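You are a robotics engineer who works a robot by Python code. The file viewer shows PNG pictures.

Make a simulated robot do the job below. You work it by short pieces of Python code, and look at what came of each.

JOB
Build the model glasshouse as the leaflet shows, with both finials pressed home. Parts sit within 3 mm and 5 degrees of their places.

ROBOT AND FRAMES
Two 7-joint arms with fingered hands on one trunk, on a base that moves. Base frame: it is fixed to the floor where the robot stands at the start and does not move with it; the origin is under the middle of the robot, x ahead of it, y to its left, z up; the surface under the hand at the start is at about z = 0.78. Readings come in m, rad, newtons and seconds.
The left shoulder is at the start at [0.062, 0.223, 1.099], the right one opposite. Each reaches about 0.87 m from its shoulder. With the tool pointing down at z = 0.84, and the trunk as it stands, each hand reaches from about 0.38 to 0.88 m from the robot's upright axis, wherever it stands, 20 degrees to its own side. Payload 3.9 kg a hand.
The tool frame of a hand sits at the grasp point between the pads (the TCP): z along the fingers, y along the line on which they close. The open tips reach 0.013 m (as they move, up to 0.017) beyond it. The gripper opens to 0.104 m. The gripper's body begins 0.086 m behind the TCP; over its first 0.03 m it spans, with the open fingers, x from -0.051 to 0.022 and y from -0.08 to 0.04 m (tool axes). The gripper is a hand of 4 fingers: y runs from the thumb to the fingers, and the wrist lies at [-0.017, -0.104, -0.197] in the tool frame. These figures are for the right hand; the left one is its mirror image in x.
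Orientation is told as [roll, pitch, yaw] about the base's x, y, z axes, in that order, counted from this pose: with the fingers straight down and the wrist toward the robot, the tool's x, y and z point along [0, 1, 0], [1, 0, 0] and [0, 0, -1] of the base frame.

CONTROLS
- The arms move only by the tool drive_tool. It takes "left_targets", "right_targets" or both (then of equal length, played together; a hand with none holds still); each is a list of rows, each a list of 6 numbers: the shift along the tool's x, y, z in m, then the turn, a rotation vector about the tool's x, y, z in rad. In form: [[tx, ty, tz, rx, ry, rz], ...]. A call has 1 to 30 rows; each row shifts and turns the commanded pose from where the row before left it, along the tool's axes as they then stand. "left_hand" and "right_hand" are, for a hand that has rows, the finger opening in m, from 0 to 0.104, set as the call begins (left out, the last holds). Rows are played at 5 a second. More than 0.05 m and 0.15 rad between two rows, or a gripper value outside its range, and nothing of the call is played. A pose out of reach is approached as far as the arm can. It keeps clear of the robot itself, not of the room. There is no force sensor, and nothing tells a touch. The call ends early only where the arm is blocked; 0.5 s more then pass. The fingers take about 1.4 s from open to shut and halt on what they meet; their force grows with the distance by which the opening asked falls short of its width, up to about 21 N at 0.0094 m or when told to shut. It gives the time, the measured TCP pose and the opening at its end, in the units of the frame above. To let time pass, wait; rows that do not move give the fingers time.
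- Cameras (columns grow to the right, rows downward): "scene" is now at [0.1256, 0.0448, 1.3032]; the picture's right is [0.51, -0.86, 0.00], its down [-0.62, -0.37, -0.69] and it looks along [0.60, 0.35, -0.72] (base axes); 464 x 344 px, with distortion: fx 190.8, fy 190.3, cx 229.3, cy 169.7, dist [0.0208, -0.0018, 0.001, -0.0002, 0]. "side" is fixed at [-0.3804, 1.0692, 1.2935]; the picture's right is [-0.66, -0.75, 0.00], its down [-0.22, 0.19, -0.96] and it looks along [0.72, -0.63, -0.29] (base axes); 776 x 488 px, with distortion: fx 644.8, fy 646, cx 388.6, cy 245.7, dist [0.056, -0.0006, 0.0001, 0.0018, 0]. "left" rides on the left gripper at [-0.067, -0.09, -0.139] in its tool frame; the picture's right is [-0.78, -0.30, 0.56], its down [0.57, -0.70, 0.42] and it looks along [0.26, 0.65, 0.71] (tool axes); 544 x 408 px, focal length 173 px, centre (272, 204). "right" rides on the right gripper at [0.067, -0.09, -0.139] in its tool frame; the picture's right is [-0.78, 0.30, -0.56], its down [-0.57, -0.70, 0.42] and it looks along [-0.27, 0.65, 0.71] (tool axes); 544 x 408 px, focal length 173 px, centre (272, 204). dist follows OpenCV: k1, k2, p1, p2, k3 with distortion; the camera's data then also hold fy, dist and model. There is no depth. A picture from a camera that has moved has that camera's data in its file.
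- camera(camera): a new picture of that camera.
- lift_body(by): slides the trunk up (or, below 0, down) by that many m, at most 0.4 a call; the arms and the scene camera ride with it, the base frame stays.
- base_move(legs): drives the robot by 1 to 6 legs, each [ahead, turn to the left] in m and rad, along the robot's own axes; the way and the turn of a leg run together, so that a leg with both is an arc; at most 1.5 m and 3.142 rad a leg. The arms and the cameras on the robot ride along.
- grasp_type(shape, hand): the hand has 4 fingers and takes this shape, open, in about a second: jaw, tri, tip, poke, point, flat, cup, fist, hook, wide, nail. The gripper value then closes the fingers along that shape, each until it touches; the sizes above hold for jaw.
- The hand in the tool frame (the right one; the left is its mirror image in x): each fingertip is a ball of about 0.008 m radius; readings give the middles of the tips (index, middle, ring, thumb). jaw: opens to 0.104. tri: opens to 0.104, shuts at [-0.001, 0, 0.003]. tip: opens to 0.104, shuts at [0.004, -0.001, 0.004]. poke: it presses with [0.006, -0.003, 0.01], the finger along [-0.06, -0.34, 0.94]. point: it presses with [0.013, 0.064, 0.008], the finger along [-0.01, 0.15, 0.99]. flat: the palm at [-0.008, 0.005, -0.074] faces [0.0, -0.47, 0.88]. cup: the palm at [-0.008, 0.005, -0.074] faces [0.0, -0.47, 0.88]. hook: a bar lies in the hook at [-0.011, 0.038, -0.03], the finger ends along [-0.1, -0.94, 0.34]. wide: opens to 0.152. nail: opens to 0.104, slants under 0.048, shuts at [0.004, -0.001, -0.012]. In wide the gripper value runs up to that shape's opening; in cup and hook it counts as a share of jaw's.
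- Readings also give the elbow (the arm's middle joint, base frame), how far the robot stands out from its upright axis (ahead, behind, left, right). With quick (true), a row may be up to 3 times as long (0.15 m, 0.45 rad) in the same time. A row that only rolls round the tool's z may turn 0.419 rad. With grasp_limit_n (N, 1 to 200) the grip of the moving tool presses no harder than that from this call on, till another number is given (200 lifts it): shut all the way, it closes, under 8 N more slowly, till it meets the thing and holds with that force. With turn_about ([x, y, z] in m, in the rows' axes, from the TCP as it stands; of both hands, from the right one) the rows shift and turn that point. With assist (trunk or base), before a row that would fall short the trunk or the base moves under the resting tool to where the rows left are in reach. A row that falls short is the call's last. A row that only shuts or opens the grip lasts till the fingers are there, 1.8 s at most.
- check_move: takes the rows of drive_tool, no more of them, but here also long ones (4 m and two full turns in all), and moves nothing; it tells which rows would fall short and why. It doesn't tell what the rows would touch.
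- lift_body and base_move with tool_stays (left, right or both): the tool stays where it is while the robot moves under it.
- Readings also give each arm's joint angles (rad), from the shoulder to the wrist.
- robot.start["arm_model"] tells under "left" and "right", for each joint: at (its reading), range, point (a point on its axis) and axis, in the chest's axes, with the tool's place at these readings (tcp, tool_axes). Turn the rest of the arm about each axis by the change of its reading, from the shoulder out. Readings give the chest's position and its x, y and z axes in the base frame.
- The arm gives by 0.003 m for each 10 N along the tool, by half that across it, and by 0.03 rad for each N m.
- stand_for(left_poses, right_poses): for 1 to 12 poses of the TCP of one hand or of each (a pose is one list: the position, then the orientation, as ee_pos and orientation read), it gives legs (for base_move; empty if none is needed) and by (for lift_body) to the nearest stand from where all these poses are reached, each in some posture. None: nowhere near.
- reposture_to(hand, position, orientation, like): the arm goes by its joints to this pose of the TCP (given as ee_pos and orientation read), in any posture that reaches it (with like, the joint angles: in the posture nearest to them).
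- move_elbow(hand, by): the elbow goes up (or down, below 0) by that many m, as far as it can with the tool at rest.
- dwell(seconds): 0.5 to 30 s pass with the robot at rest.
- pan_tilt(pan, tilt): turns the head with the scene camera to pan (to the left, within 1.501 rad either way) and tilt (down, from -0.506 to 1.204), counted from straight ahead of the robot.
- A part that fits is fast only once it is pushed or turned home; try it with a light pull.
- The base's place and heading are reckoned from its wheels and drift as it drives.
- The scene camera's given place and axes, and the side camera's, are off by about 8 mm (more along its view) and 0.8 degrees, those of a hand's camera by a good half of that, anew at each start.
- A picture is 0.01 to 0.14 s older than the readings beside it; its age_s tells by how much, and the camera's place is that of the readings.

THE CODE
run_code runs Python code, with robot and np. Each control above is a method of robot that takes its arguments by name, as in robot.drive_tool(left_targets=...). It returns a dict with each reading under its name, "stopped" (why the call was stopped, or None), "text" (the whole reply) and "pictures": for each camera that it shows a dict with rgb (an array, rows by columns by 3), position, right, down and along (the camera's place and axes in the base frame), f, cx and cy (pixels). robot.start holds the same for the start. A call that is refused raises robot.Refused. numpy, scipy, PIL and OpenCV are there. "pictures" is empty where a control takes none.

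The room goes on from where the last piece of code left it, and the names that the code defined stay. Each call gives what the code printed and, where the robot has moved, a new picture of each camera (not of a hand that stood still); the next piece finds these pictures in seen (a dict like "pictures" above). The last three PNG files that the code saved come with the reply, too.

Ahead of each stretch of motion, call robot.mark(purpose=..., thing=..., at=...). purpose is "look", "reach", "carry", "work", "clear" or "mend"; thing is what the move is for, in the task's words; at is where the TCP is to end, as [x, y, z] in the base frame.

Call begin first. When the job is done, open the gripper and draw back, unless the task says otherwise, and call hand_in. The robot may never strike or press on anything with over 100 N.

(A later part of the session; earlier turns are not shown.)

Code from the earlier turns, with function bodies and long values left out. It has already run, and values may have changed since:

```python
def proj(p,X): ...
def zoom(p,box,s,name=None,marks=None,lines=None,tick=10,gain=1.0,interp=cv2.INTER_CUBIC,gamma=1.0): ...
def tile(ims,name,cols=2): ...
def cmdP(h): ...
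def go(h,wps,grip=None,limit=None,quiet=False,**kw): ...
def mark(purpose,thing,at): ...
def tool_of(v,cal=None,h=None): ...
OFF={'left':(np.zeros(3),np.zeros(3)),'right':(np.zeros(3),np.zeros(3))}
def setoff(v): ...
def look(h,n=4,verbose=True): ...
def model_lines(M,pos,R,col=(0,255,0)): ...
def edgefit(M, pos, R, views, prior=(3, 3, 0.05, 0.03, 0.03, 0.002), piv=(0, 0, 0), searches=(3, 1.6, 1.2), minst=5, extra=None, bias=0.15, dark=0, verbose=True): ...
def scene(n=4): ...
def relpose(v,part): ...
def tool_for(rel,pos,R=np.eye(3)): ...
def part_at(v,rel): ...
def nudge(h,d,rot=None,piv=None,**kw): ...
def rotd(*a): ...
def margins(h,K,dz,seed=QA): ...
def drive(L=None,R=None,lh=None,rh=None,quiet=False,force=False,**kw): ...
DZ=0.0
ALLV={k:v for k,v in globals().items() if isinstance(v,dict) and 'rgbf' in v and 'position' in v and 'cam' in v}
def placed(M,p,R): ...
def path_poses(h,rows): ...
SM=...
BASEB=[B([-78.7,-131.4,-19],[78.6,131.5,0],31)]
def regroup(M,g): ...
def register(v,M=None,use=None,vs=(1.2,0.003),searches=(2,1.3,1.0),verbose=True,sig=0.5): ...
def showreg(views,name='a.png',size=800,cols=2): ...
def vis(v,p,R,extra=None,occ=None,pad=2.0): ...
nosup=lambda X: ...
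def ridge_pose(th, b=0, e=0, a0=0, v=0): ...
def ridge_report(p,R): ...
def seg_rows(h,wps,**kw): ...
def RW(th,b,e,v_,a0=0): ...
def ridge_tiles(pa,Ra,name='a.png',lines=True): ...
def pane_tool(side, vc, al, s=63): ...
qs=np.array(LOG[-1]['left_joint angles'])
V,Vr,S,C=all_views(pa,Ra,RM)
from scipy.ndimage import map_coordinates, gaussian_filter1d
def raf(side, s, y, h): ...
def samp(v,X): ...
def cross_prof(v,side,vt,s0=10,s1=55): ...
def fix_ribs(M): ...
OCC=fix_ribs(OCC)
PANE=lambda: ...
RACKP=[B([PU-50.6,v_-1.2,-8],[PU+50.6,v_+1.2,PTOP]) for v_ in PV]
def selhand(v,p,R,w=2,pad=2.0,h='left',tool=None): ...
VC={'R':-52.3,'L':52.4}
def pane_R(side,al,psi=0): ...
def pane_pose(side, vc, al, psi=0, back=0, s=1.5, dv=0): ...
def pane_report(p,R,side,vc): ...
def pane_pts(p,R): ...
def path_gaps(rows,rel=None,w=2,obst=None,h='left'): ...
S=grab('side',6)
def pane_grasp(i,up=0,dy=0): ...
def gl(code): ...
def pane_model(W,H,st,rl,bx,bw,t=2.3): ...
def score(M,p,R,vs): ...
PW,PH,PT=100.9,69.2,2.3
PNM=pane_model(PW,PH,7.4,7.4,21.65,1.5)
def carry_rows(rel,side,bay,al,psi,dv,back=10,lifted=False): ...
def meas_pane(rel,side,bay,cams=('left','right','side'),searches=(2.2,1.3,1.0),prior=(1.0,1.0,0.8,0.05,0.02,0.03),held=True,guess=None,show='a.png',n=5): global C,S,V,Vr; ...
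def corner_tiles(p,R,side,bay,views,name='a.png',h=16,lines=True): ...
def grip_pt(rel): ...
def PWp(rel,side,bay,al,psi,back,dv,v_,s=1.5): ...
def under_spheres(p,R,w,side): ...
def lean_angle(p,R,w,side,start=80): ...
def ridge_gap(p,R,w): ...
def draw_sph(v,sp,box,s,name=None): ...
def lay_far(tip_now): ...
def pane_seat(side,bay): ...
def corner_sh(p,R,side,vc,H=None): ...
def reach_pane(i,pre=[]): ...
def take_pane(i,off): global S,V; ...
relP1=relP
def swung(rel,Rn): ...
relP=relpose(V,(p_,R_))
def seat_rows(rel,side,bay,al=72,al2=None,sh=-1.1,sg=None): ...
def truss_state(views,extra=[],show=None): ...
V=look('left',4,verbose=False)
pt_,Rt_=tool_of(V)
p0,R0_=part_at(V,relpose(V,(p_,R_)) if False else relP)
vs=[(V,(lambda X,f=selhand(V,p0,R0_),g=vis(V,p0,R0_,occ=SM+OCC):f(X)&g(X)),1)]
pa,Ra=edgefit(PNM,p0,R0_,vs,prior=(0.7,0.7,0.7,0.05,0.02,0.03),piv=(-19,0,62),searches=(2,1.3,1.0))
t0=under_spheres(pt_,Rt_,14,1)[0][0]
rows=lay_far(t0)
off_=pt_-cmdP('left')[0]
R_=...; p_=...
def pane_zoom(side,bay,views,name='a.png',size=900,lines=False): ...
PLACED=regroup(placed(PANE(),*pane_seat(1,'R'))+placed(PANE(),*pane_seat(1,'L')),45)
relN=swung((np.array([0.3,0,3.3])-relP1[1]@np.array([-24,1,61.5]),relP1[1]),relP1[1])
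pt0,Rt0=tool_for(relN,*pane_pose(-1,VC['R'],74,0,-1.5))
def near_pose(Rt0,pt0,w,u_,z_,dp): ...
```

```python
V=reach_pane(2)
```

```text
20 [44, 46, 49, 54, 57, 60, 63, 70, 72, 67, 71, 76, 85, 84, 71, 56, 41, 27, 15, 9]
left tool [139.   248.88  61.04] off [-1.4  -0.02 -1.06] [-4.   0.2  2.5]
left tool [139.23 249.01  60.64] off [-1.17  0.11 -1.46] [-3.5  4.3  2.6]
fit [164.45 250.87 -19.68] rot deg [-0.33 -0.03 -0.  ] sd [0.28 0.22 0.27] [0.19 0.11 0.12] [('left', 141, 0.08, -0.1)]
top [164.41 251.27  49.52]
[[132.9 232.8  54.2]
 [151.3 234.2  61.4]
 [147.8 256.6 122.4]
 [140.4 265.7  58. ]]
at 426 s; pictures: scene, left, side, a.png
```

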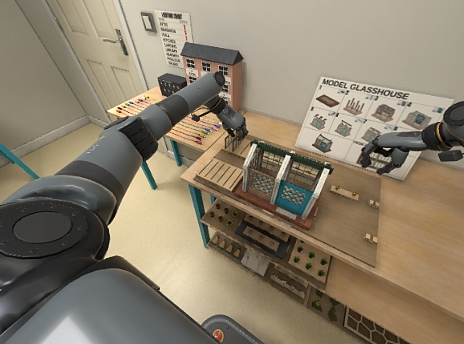

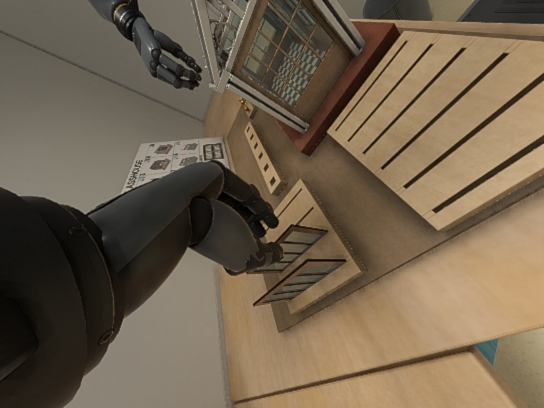

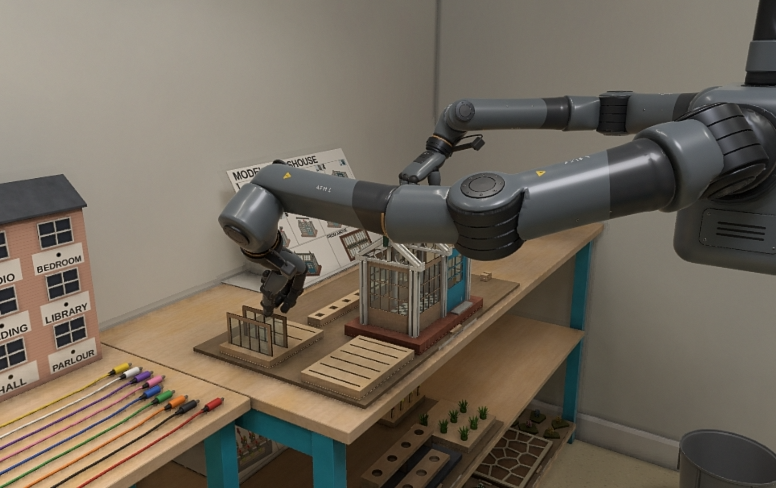

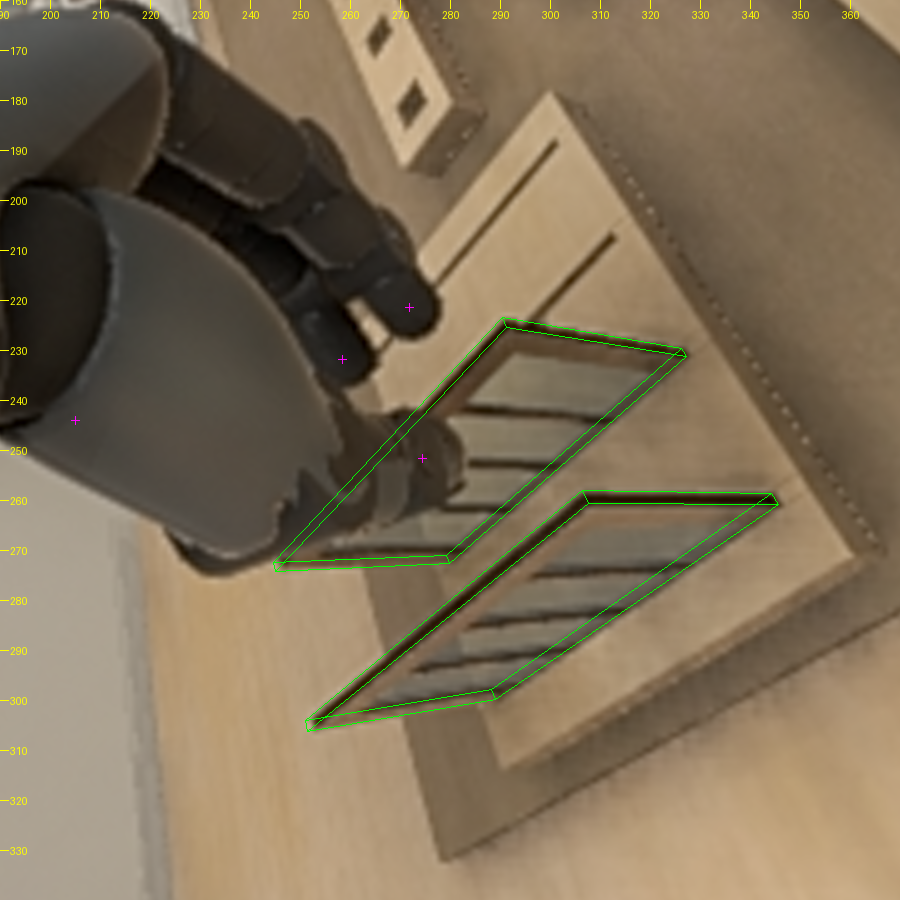

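```python
relP2=relP
rel_=take_pane(2,(np.array([-0.9,0.7,-0.6]),np.array([-0.001,0.005,0.003])))
relP=swung(rel_,relP1[1]@rotd(0,2.5,0))
OFF['left']=(np.array([-0.8,0,-0.8]),np.array([0.001,0.002,0.]))
rows,Th=carry_rows(relP,-1,'R',72,-3.3,1.8,back=13)
g_=path_gaps(rows,relP,obst=SM+OCC+PLACED+RACKP[3:]); print(len(rows),g_)
print(robot.check_move(left_targets=rows[:30])['text'])
```

```text
left tool [138.15 252.44  44.64] off [-2.75  1.24 -0.96] [-5.5 -0.2  5.7]
left to go [ 1.5 -0.3  1.5]
grip 0.0004 [[-0.0074, 0.0063, 0.0037], [0.0113, 0.006, 0.003], [0.0296, -0.0062, -0.0619], [-0.0003, -0.009, 0.0028]]
left tool [138.7  251.45  45.21] off [-2.2   0.25 -1.6 ] [-6.4  0.6  4.1]
left tool [138.93 251.28  44.85] off [-1.97  0.08 -1.96] [-7.1  1.   3.2]
fit [165.77 250.39 -19.93] rot deg [-0.33 -0.04  0.19] sd [0.3  0.21 0.18] [0.18 0.15 0.1 ] [('left', 104, 0.09, -0.09), ('side', 103, 0.09, 0.06)]
grip point [-25.33   0.6   61.84] [2.74 2.74 0.81]
22 [(16, 31, 379), (21, 30, 378), (24, 30, 377), (41, 30, 375), (71, 32, 374), (101, 51, 371), (108, 73, 363), (115, 99, 355), (122, 103, 348), (117, 90, 336), (102, 62, 312), (85, 34, 283), (79, 27, 256), (78, 26, 231), (77, 27, 209), (79, 27, 189), (76, 36, 171), (57, 33, 139), (42, 24, 115), (32, 16, 107), (25, 10, 106), (19, 6, 105)]
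every row is in reach
left fingertips at the last pose, as now bent (base frame): [[0.456, 0.164, 1.016], [0.455, 0.18, 1.024], [0.462, 0.17, 1.092], [0.442, 0.166, 1.024]]
at 429 s; pictures: scene, left, side, a.png
```

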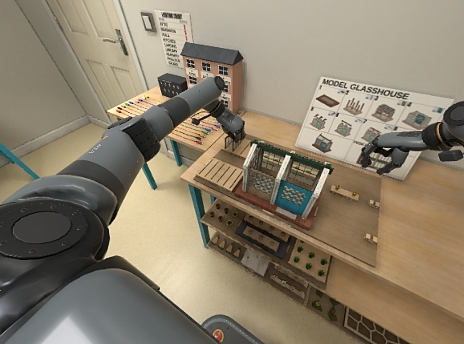

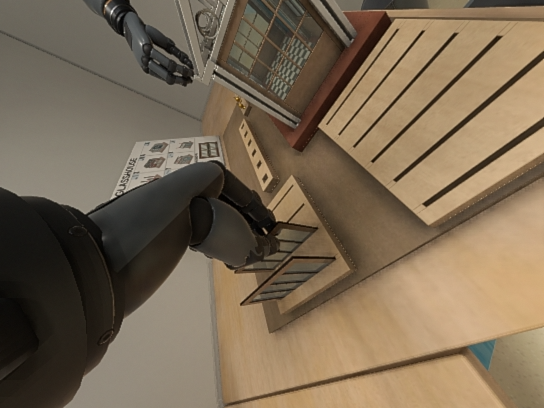

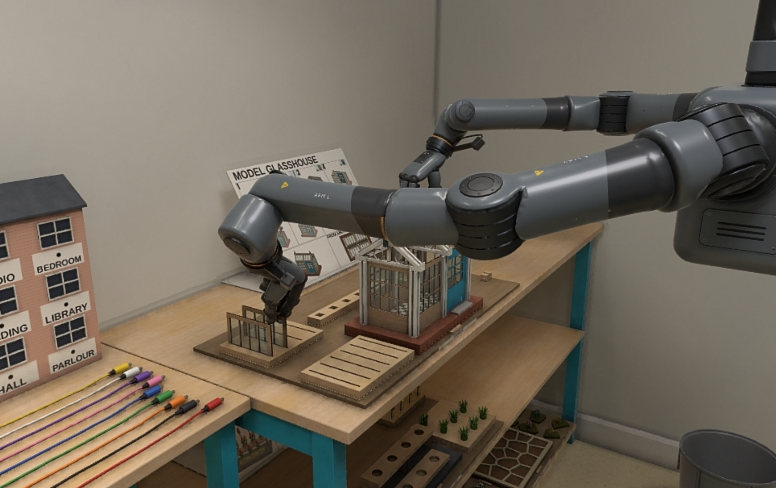

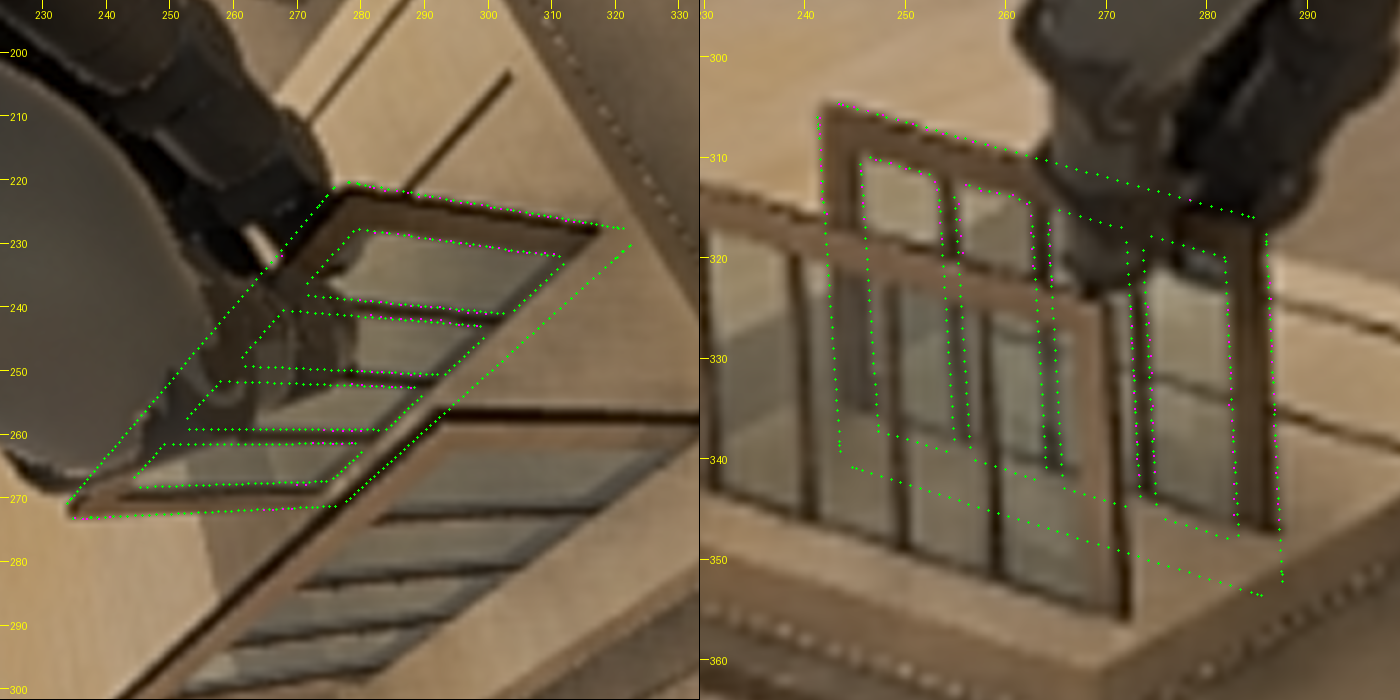

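```python
mark('carry','roof pane',tool_for(relP,*pane_pose(-1,VC['R'],72))[0])
drive(L=rows)
p_,R_=meas_pane(relP,-1,'R',searches=(3.5,2,1.3,1.0),show='b.png',prior=(1,1,0.8,0.06,0.05,0.04)); corner_tiles(p_,R_,-1,'R',(V,Vr),h=24)
print(grip_pt(relpose(V,(p_,R_))))
```

```text
t 433.6 stopped None chest z 1.1648
  left cmd [-38.3 -81.2 212.6] read-cmd [-2.1  0.2 -0.3] mrad [ 2. -1.  2.] grip 0.0003 q [ 1.64  0.71 -1.38  1.9   1.27 -1.78  1.24]
  right cmd [ 120. -225.  135.] read-cmd [ 1.6 -1.4 -1.5] mrad [ 2.  4. -3.] grip 0.0222 q [ 1.3   0.88 -1.16  1.32  1.84 -1.   -0.55]
left tool [-40.53 -81.08 213.06] off [-2.2   0.1   0.45] [ 3.8 -0.4  3.1]
right tool [ 121.95 -224.58  134.5 ] off [ 1.95  0.42 -0.5 ] [ 1.5  2.5 -4.1]
left tool [-41.19 -81.73 213.01] off [-2.86 -0.56  0.4 ] [ 6.2 -2.6  2.2]
 predicted   R corner s 10.8 h 10.8 v +1.53 | L corner s 15.4 h 15.0 v +1.34 | alpha 72.2 psi -3.5
fit [-59.71 -48.76 153.71] rot deg [19.03  9.85 88.03] sd [0.09 0.08 0.07] [0.1  0.09 0.06] [('left', 210, 0.15, -0.07), ('right', 84, 0.09, 0.09), ('side', 189, 0.37, 0.13)]
 measured    R corner s 9.4 h 10.5 v +3.81 | L corner s 17.7 h 16.8 v +3.27 | alpha 71.5 psi -5.9
[-24.9224   0.9098  62.2232]
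at 434 s; pictures: scene, left, side, b.png, a.png
```

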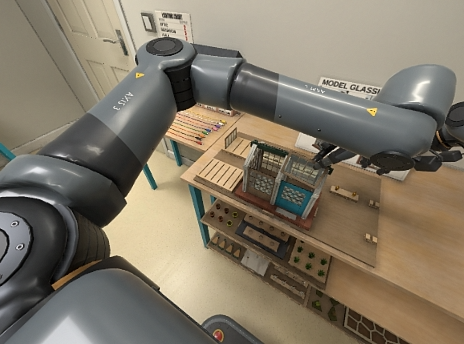

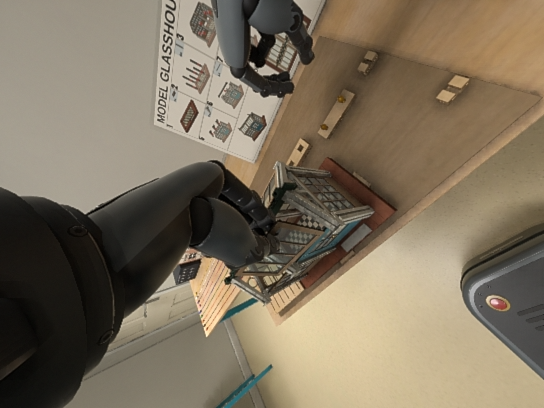

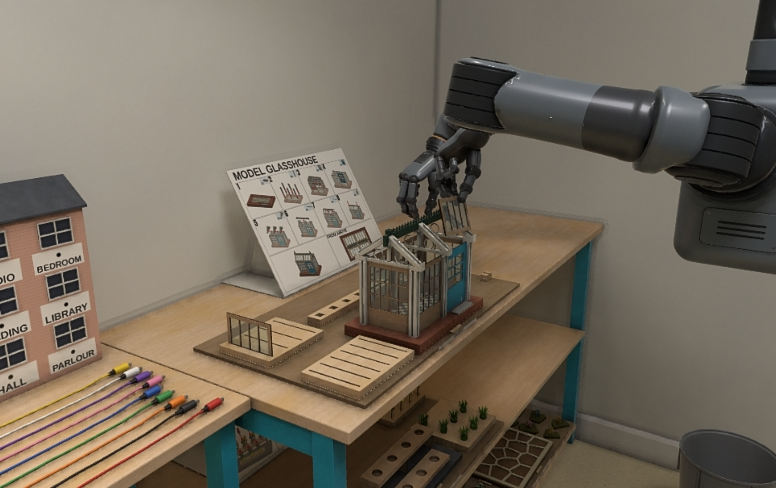

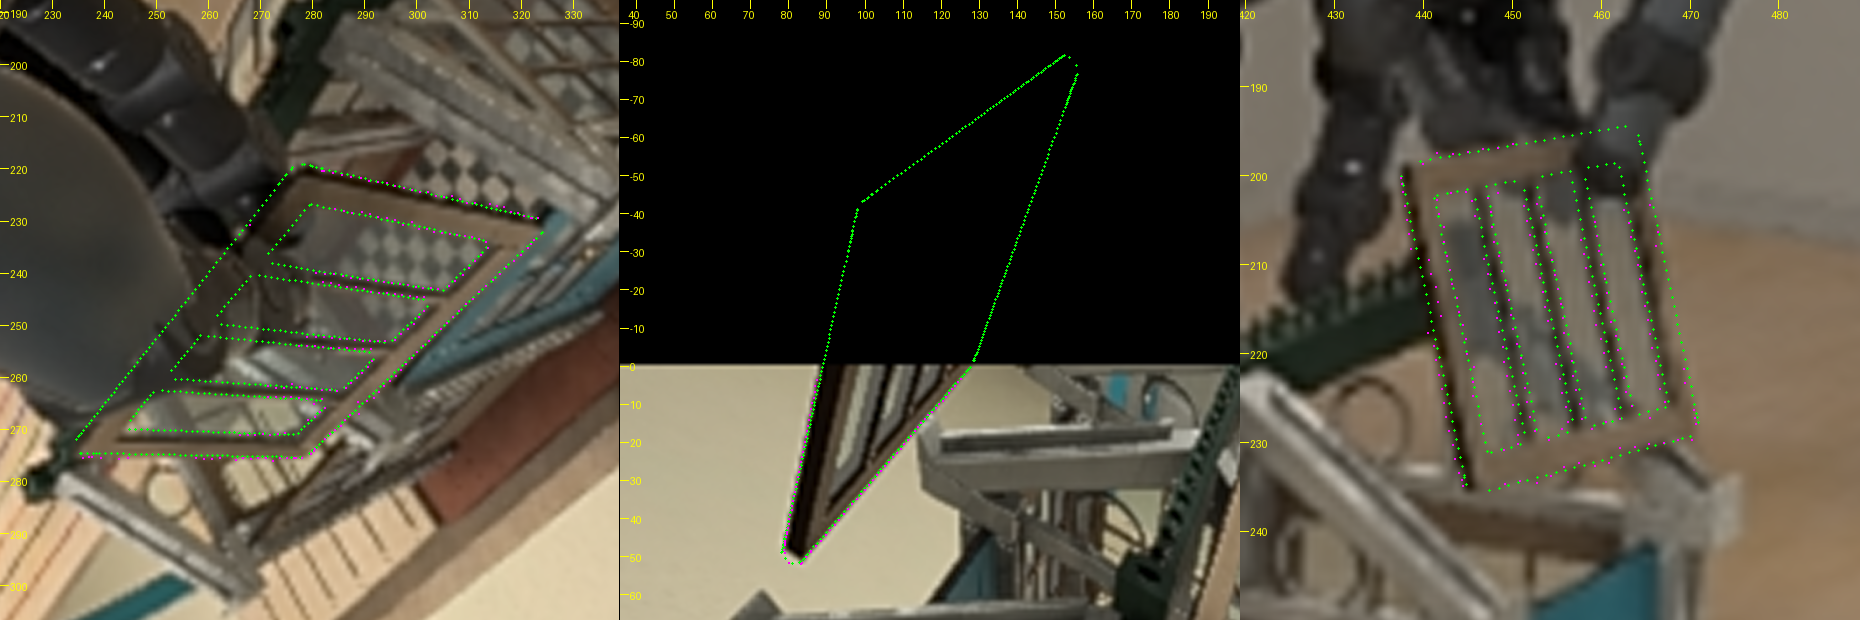

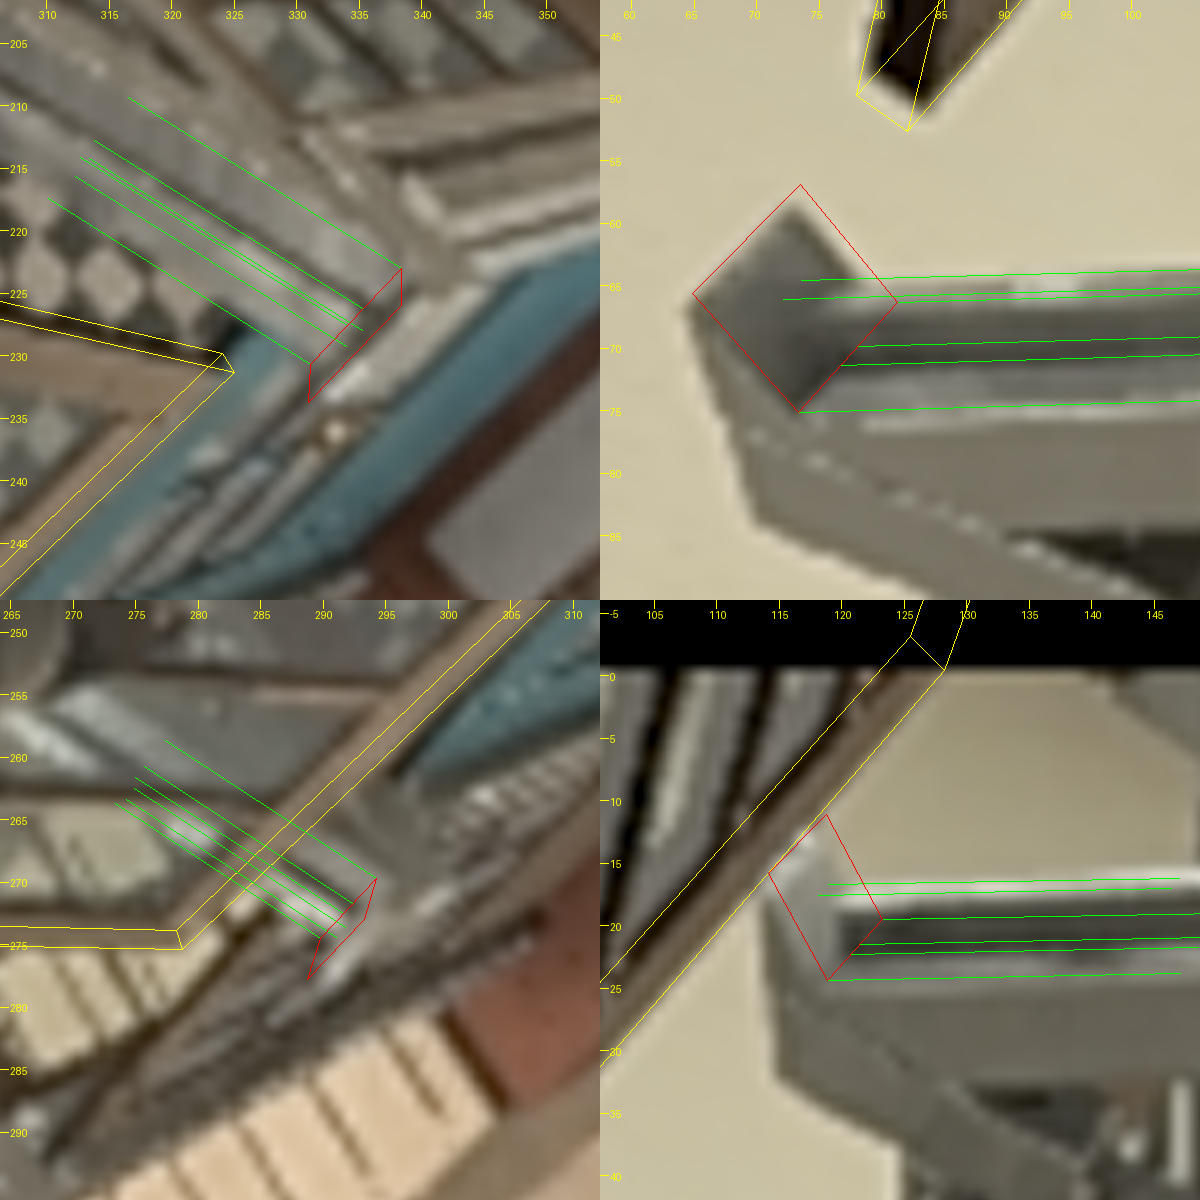

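```python
relP=relpose(V,(p_,R_))
OFF['left']=(np.array([-2.0,-0.3,0.1]),np.array([0.004,-0.002,0.002]))
go('left',[PWp(relP,-1,'R',73,-3.3,5,1.3,6,s=2.0)],acc=4,quiet=True)
p_,R_=meas_pane(relP,-1,'R',show='b.png'); corner_tiles(p_,R_,-1,'R',(V,Vr),h=20)
print(grip_pt(relpose(V,(p_,R_))))
ts=truss_state((V,Vr,S),regroup(placed(PANE(),p_,R_),41))
```

```text
left tool [-40.7  -80.81 205.  ] off [-0.16  0.07 -0.28] [ 5.7  3.  -3.5]
right tool [ 122.07 -224.88  134.46] off [ 2.07  0.12 -0.54] [ 1.5  2.6 -4.3]
left tool [-41.72 -81.58 205.28] off [-1.17 -0.69  0.  ] [ 7.4 -0.3 -4.1]
 predicted   R corner s 6.3 h 3.6 v +1.24 | L corner s 11.5 h 7.3 v +1.04 | alpha 72.9 psi -3.6
fit [-59.13 -48.84 144.52] rot deg [16.05 10.04 88.32] sd [0.06 0.08 0.08] [0.1  0.06 0.05] [('left', 194, 0.28, -0.16), ('right', 83, 0.07, 0.28), ('side', 193, 0.13, 0.12)]
 measured    R corner s 6.1 h 3.7 v +3.58 | L corner s 11.9 h 7.6 v +3.34 | alpha 73.4 psi -3.9
[-26.8945   0.301   62.3169]
truss 104.8 near eave [ 0.4 -0.2  0.5] apex [ 0.8 -0.5 -0.1] far eave [ 0.4 -0.3 -0.7] 123
truss 0 near eave [-0.3 -0.3  0.2] apex [ 0.2  0.  -0.5] far eave [-0.3 -1.2 -1.2] 125
truss -104.6 near eave [0.1 0.8 0.2] apex [-0.2 -2.1  0.7] far eave [ 0.1 -0.6  1.2] 227
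at 435 s; pictures: scene, left, side, b.png, a.png
```

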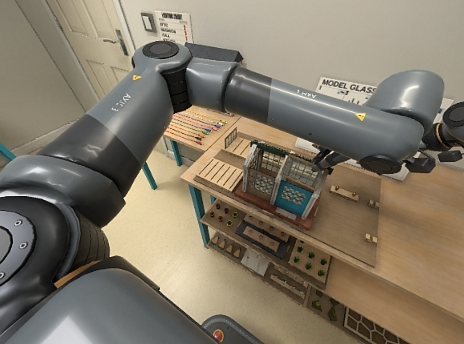

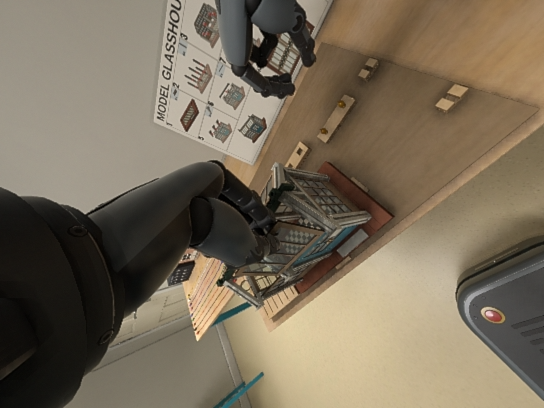

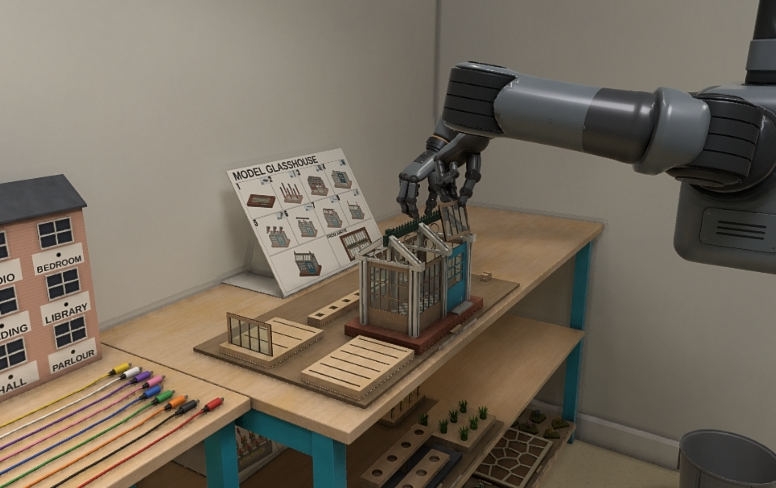

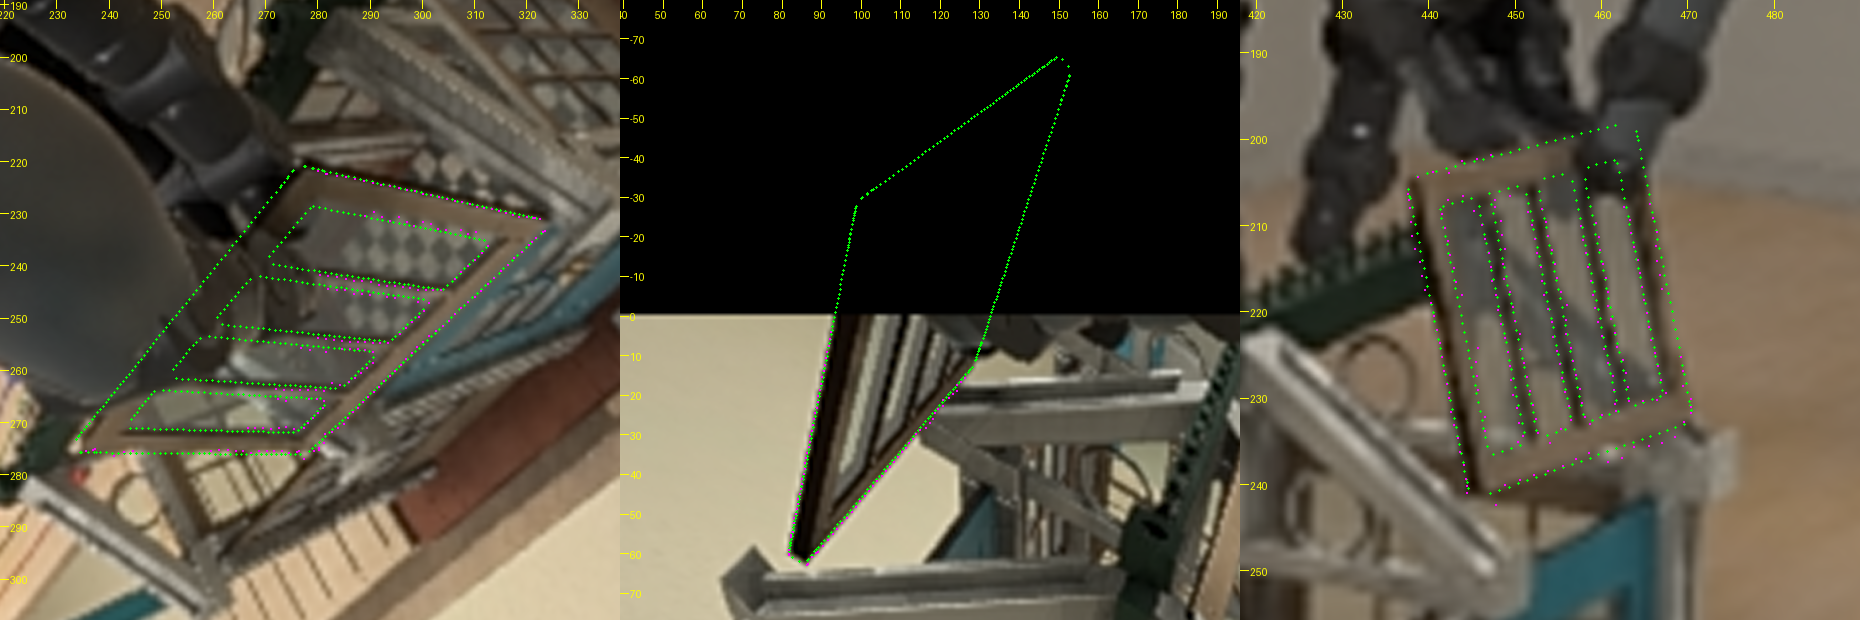

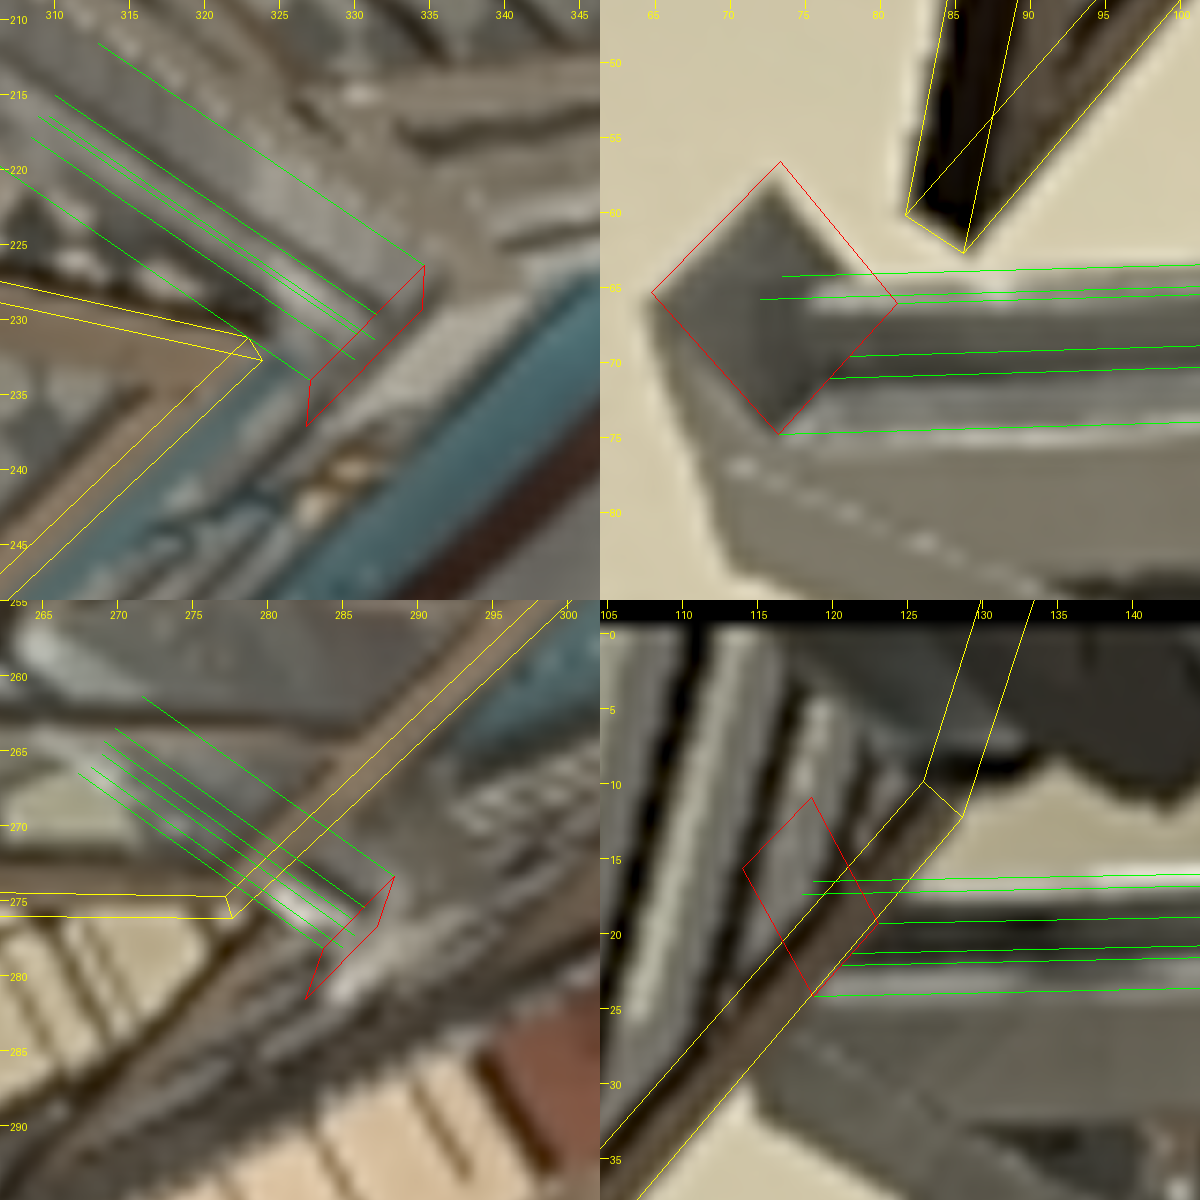

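```python
p0,R0_=part_at(V,relP)
def fit_views(views,p0,R0_,pr=(1.5,1.5,1.5,0.05,0.03,0.03),searches=(1.3,1.0),side=-1,bay='R',H=None):
    M_=PNM if H is None else pane_model(PW,H,7.4,7.4,21.65,1.5)
    if H is not None: p0=p0+R0_@[0,0,PH-H]
    vs=[(v,(lambda X,f=selhand(v,p0,R0_),g=vis(v,p0,R0_,occ=SM+OCC):f(X)&g(X)),1) for v in views]
    pa,Ra=edgefit(M_,p0,R0_,vs,prior=pr,piv=(-25,0,60),searches=searches); print([v['cam'] for v in views],end=''); pane_report(pa,Ra,side,VC[bay]); return pa,Ra
pl_,Rl_=fit_views([V],p0,R0_); print(grip_pt(relpose(V,(pl_,Rl_))))
pr_,Rr_=fit_views([Vr,S],p_,R_,searches=(1.5,1.0))
for H_ in (68,67): fit_views([V],p0,R0_,H=H_); fit_views([Vr,S],p_,R_,H=H_)
for v in (V,Vr,S):
    for vt in (0,-104.6):
        hs,I,k=cross_prof(v,-1,vt,14,50); d=np.gradient(gaussian_filter1d(I,3),hs); a=np.abs(d)
        print(v['cam'],vt,'k %.3f'%k,[(float(round(hs[m],2)),round(d[m])) for m in range(1,len(a)-1) if a[m]>a[m-1] and a[m]>=a[m+1] and a[m]>5])
showreg([V,S],'a.png',size=900); print(V['dv'],Vr['dv'],S['dv'])
```

```text
fit [-58.68 -50.51 142.65] rot deg [15.64  9.38 88.8 ] sd [0.24 0.45 0.91] [0.32 0.28 0.11] [('left', 203, 0.17, -0.08)]
['left']   R corner s 5.7 h 1.5 v +1.91 | L corner s 11.0 h 6.2 v +1.66 | alpha 74.0 psi -4.0
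[-24.9996   0.7228  63.9256]
fit [-58.89 -48.68 145.14] rot deg [16.31  9.83 88.24] sd [0.08 0.23 0.2 ] [0.21 0.1  0.11] [('right', 82, 0.07, 0.42), ('side', 197, 0.13, 0.08)]
['right', 'side']   R corner s 6.4 h 3.9 v +3.76 | L corner s 12.6 h 8.1 v +3.48 | alpha 73.3 psi -4.2
fit [-58.82 -50.84 143.08] rot deg [15.63  9.55 88.73] sd [0.24 0.45 0.92] [0.33 0.3  0.11] [('left', 196, 0.16, -0.08)]
['left']   R corner s 5.8 h 2.1 v +1.57 | L corner s 11.1 h 6.5 v +1.34 | alpha 73.9 psi -3.9
fit [-58.77 -48.85 145.43] rot deg [16.18  9.93 88.29] sd [0.08 0.23 0.2 ] [0.2 0.1 0.1] [('right', 77, 0.08, 0.47), ('side', 194, 0.13, 0.1)]
['right', 'side']   R corner s 6.8 h 4.2 v +3.58 | L corner s 12.8 h 8.2 v +3.32 | alpha 73.3 psi -4.1
fit [-58.91 -51.06 143.39] rot deg [15.62  9.59 88.68] sd [0.25 0.45 0.93] [0.33 0.31 0.1 ] [('left', 195, 0.16, -0.07)]
['left']   R corner s 5.9 h 2.4 v +1.35 | L corner s 11.2 h 6.7 v +1.12 | alpha 73.9 psi -3.9
fit [-58.75 -48.86 145.45] rot deg [16.29  9.88 88.25] sd [0.09 0.23 0.21] [0.21 0.11 0.11] [('right', 72, 0.07, 0.47), ('side', 189, 0.13, 0.1)]
['right', 'side']   R corner s 6.8 h 4.1 v +3.57 | L corner s 12.9 h 8.3 v +3.30 | alpha 73.3 psi -4.2
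left 0 k -0.930 [(-7.4, 7), (-1.7, -12), (1.6, 9), (5.9, -8), (8.3, 5)]
left -104.6 k -1.955 [(-15.65, -10), (-5.0, -8), (-1.25, 14), (5.1, -11)]
right 0 k -0.266 [(-12.9, -7), (-11.3, -5), (-8.35, 11), (-2.25, 35), (0.1, -50), (1.4, 7), (3.35, 88), (4.6, -53), (8.2, -25), (11.35, -10)]
right -104.6 k -0.425 [(-15.65, 7), (-10.4, 27), (-3.5, 52), (-2.35, -59), (-0.35, -34), (0.9, 12), (3.0, 56), (5.05, -28), (5.95, 5), (10.75, 5)]
side 0 k 0.559 [(-14.65, -6), (-11.35, 12), (-4.85, 19), (-1.05, -32), (1.95, 31), (4.55, -29), (7.1, 5)]
side -104.6 k 0.507 [(3.55, 6)]
[ 0.8207  1.1006 -1.2881 -0.001  -0.0046  0.0004] [-0.0546 -2.7799 -0.2098 -0.0017  0.0029 -0.0017] [ 0.0101 -0.0157  0.0874 -0.0001 -0.      0.0013]
at 435 s; pictures: a.png
```

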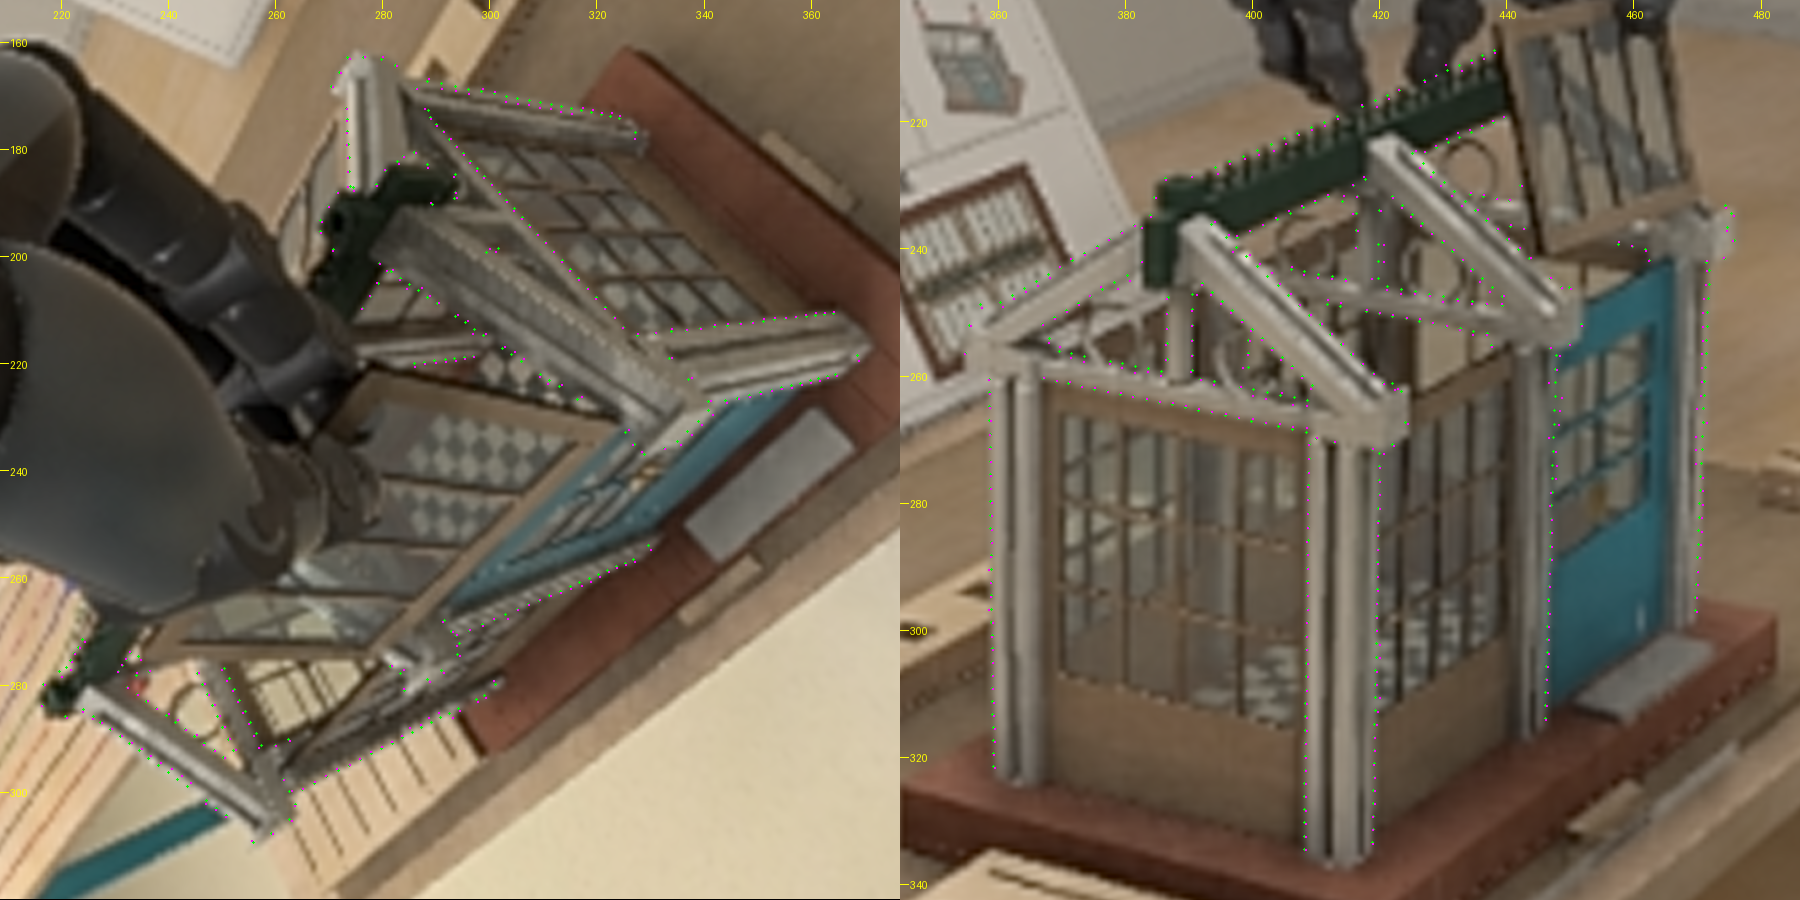

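```python
C=scene(12); register(C,SM+BASEB+OCC+PLACED+regroup(placed(PANE(),p_,R_),41),vs=(1.5,0.003)); print(C['position'])
q=proj(C,raf(-1,20,-60,10))[0]; bx=(q[0]-32,q[1]-32,q[0]+32,q[1]+32)
def rib_lines(side,vts): return [(raf(side,np.array([0,64]),vt+y,h_),(0,255,0)) for vt in vts for y,h_ in((-7,0),(7,0),(0,3.7))]
tile([zoom(C,bx,14,gamma=0.8,tick=5),zoom(C,bx,14,gamma=0.8,tick=5,lines=rib_lines(-1,(0,-104.6))+model_lines(PNM,pl_,Rl_,(255,255,0))[:0]+model_lines(PANE(),pl_,Rl_,(255,255,0))+model_lines(PANE(),pr_,Rr_,(255,0,0)))],'a.png')
for st in ((pl_,Rl_),(pr_,Rr_)):
    fit_views([C],*st,pr=(0.3,3,0.3,0.003,0.003,0.003)); fit_views([V,Vr,C],*st,searches=(2,1.3,1.0));fit_views([S,Vr,C],*st,searches=(2,1.3,1.0));fit_views([V,S],*st,searches=(2,1.3,1.0))
tile([zoom(S,(430,192,482,250),16,gamma=0.8,tick=5),zoom(S,(430,192,482,250),16,gamma=0.8,tick=5,lines=rib_lines(-1,(0,-104.6))+model_lines(PANE(),pl_,Rl_,(255,255,0))+model_lines(PANE(),pr_,Rr_,(255,0,0)))],'b.png')
```

```text
reg scene 128 med 0.17 bias 0.02 dv [-0.1  0.   0.   0.3 -0.1  0.3]
[-436.4223  -65.0785  548.7467]
fit [-57.69 -49.89 143.8 ] rot deg [15.75  9.17 88.68] sd [0.23 0.13 0.23] [0.15 0.16 0.16] [('scene', 166, 0.31, -0.2)]
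['scene']   R corner s 6.9 h 1.9 v +2.55 | L corner s 12.6 h 6.6 v +2.27 | alpha 74.1 psi -4.2
fit [-59.07 -51.29 144.12] rot deg [15.86 10.25 88.51] sd [0.06 0.06 0.08] [0.09 0.07 0.05] [('left', 211, 0.18, -0.08), ('right', 80, 0.07, -0.15), ('scene', 165, 0.43, -0.02)]
['left', 'right', 'scene']   R corner s 6.2 h 3.4 v +1.12 | L corner s 11.4 h 7.2 v +0.91 | alpha 73.3 psi -3.6
fit [-58.77 -49.24 145.18] rot deg [16.43  9.88 88.15] sd [0.06 0.11 0.13] [0.14 0.07 0.07] [('side', 195, 0.13, 0.09), ('right', 83, 0.1, 0.31), ('scene', 171, 0.23, -0.3)]
['side', 'right', 'scene']   R corner s 6.5 h 3.9 v +3.20 | L corner s 12.8 h 8.1 v +2.92 | alpha 73.2 psi -4.3
fit [-58.7  -50.33 142.65] rot deg [15.93 10.13 88.65] sd [0.09 0.07 0.12] [0.12 0.12 0.06] [('left', 212, 0.16, -0.07), ('side', 186, 0.12, 0.13)]
['left', 'side']   R corner s 5.7 h 1.8 v +2.07 | L corner s 10.9 h 5.9 v +1.86 | alpha 73.4 psi -3.7
fit [-58.85 -49.57 145.29] rot deg [16.26  9.98 88.24] sd [0.23 0.12 0.22] [0.14 0.16 0.16] [('scene', 170, 0.23, -0.29)]
['scene']   R corner s 6.6 h 4.1 v +2.86 | L corner s 12.6 h 8.2 v +2.60 | alpha 73.2 psi -4.1
fit [-59.07 -48.96 144.73] rot deg [16.16  9.96 88.32] sd [0.06 0.07 0.08] [0.1  0.06 0.05] [('left', 186, 0.28, -0.19), ('right', 82, 0.08, 0.3), ('scene', 166, 0.28, -0.36)]
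['left', 'right', 'scene']   R corner s 6.2 h 3.8 v +3.47 | L corner s 12.1 h 7.8 v +3.21 | alpha 73.3 psi -4.0
fit [-58.72 -49.31 145.2 ] rot deg [16.23  9.99 88.17] sd [0.06 0.11 0.12] [0.14 0.07 0.07] [('side', 194, 0.14, 0.09), ('right', 82, 0.1, 0.31), ('scene', 170, 0.21, -0.3)]
['side', 'right', 'scene']   R corner s 6.6 h 4.0 v +3.13 | L corner s 12.7 h 8.0 v +2.86 | alpha 73.3 psi -4.1
fit [-59.3  -48.41 145.23] rot deg [16.66 10.26 88.58] sd [0.09 0.08 0.11] [0.12 0.12 0.06] [('left', 192, 0.26, -0.08), ('side', 198, 0.14, 0.08)]
['left', 'side']   R corner s 6.4 h 4.1 v +4.02 | L corner s 12.0 h 8.6 v +3.76 | alpha 72.8 psi -4.1
at 435 s; pictures: a.png, b.png
```

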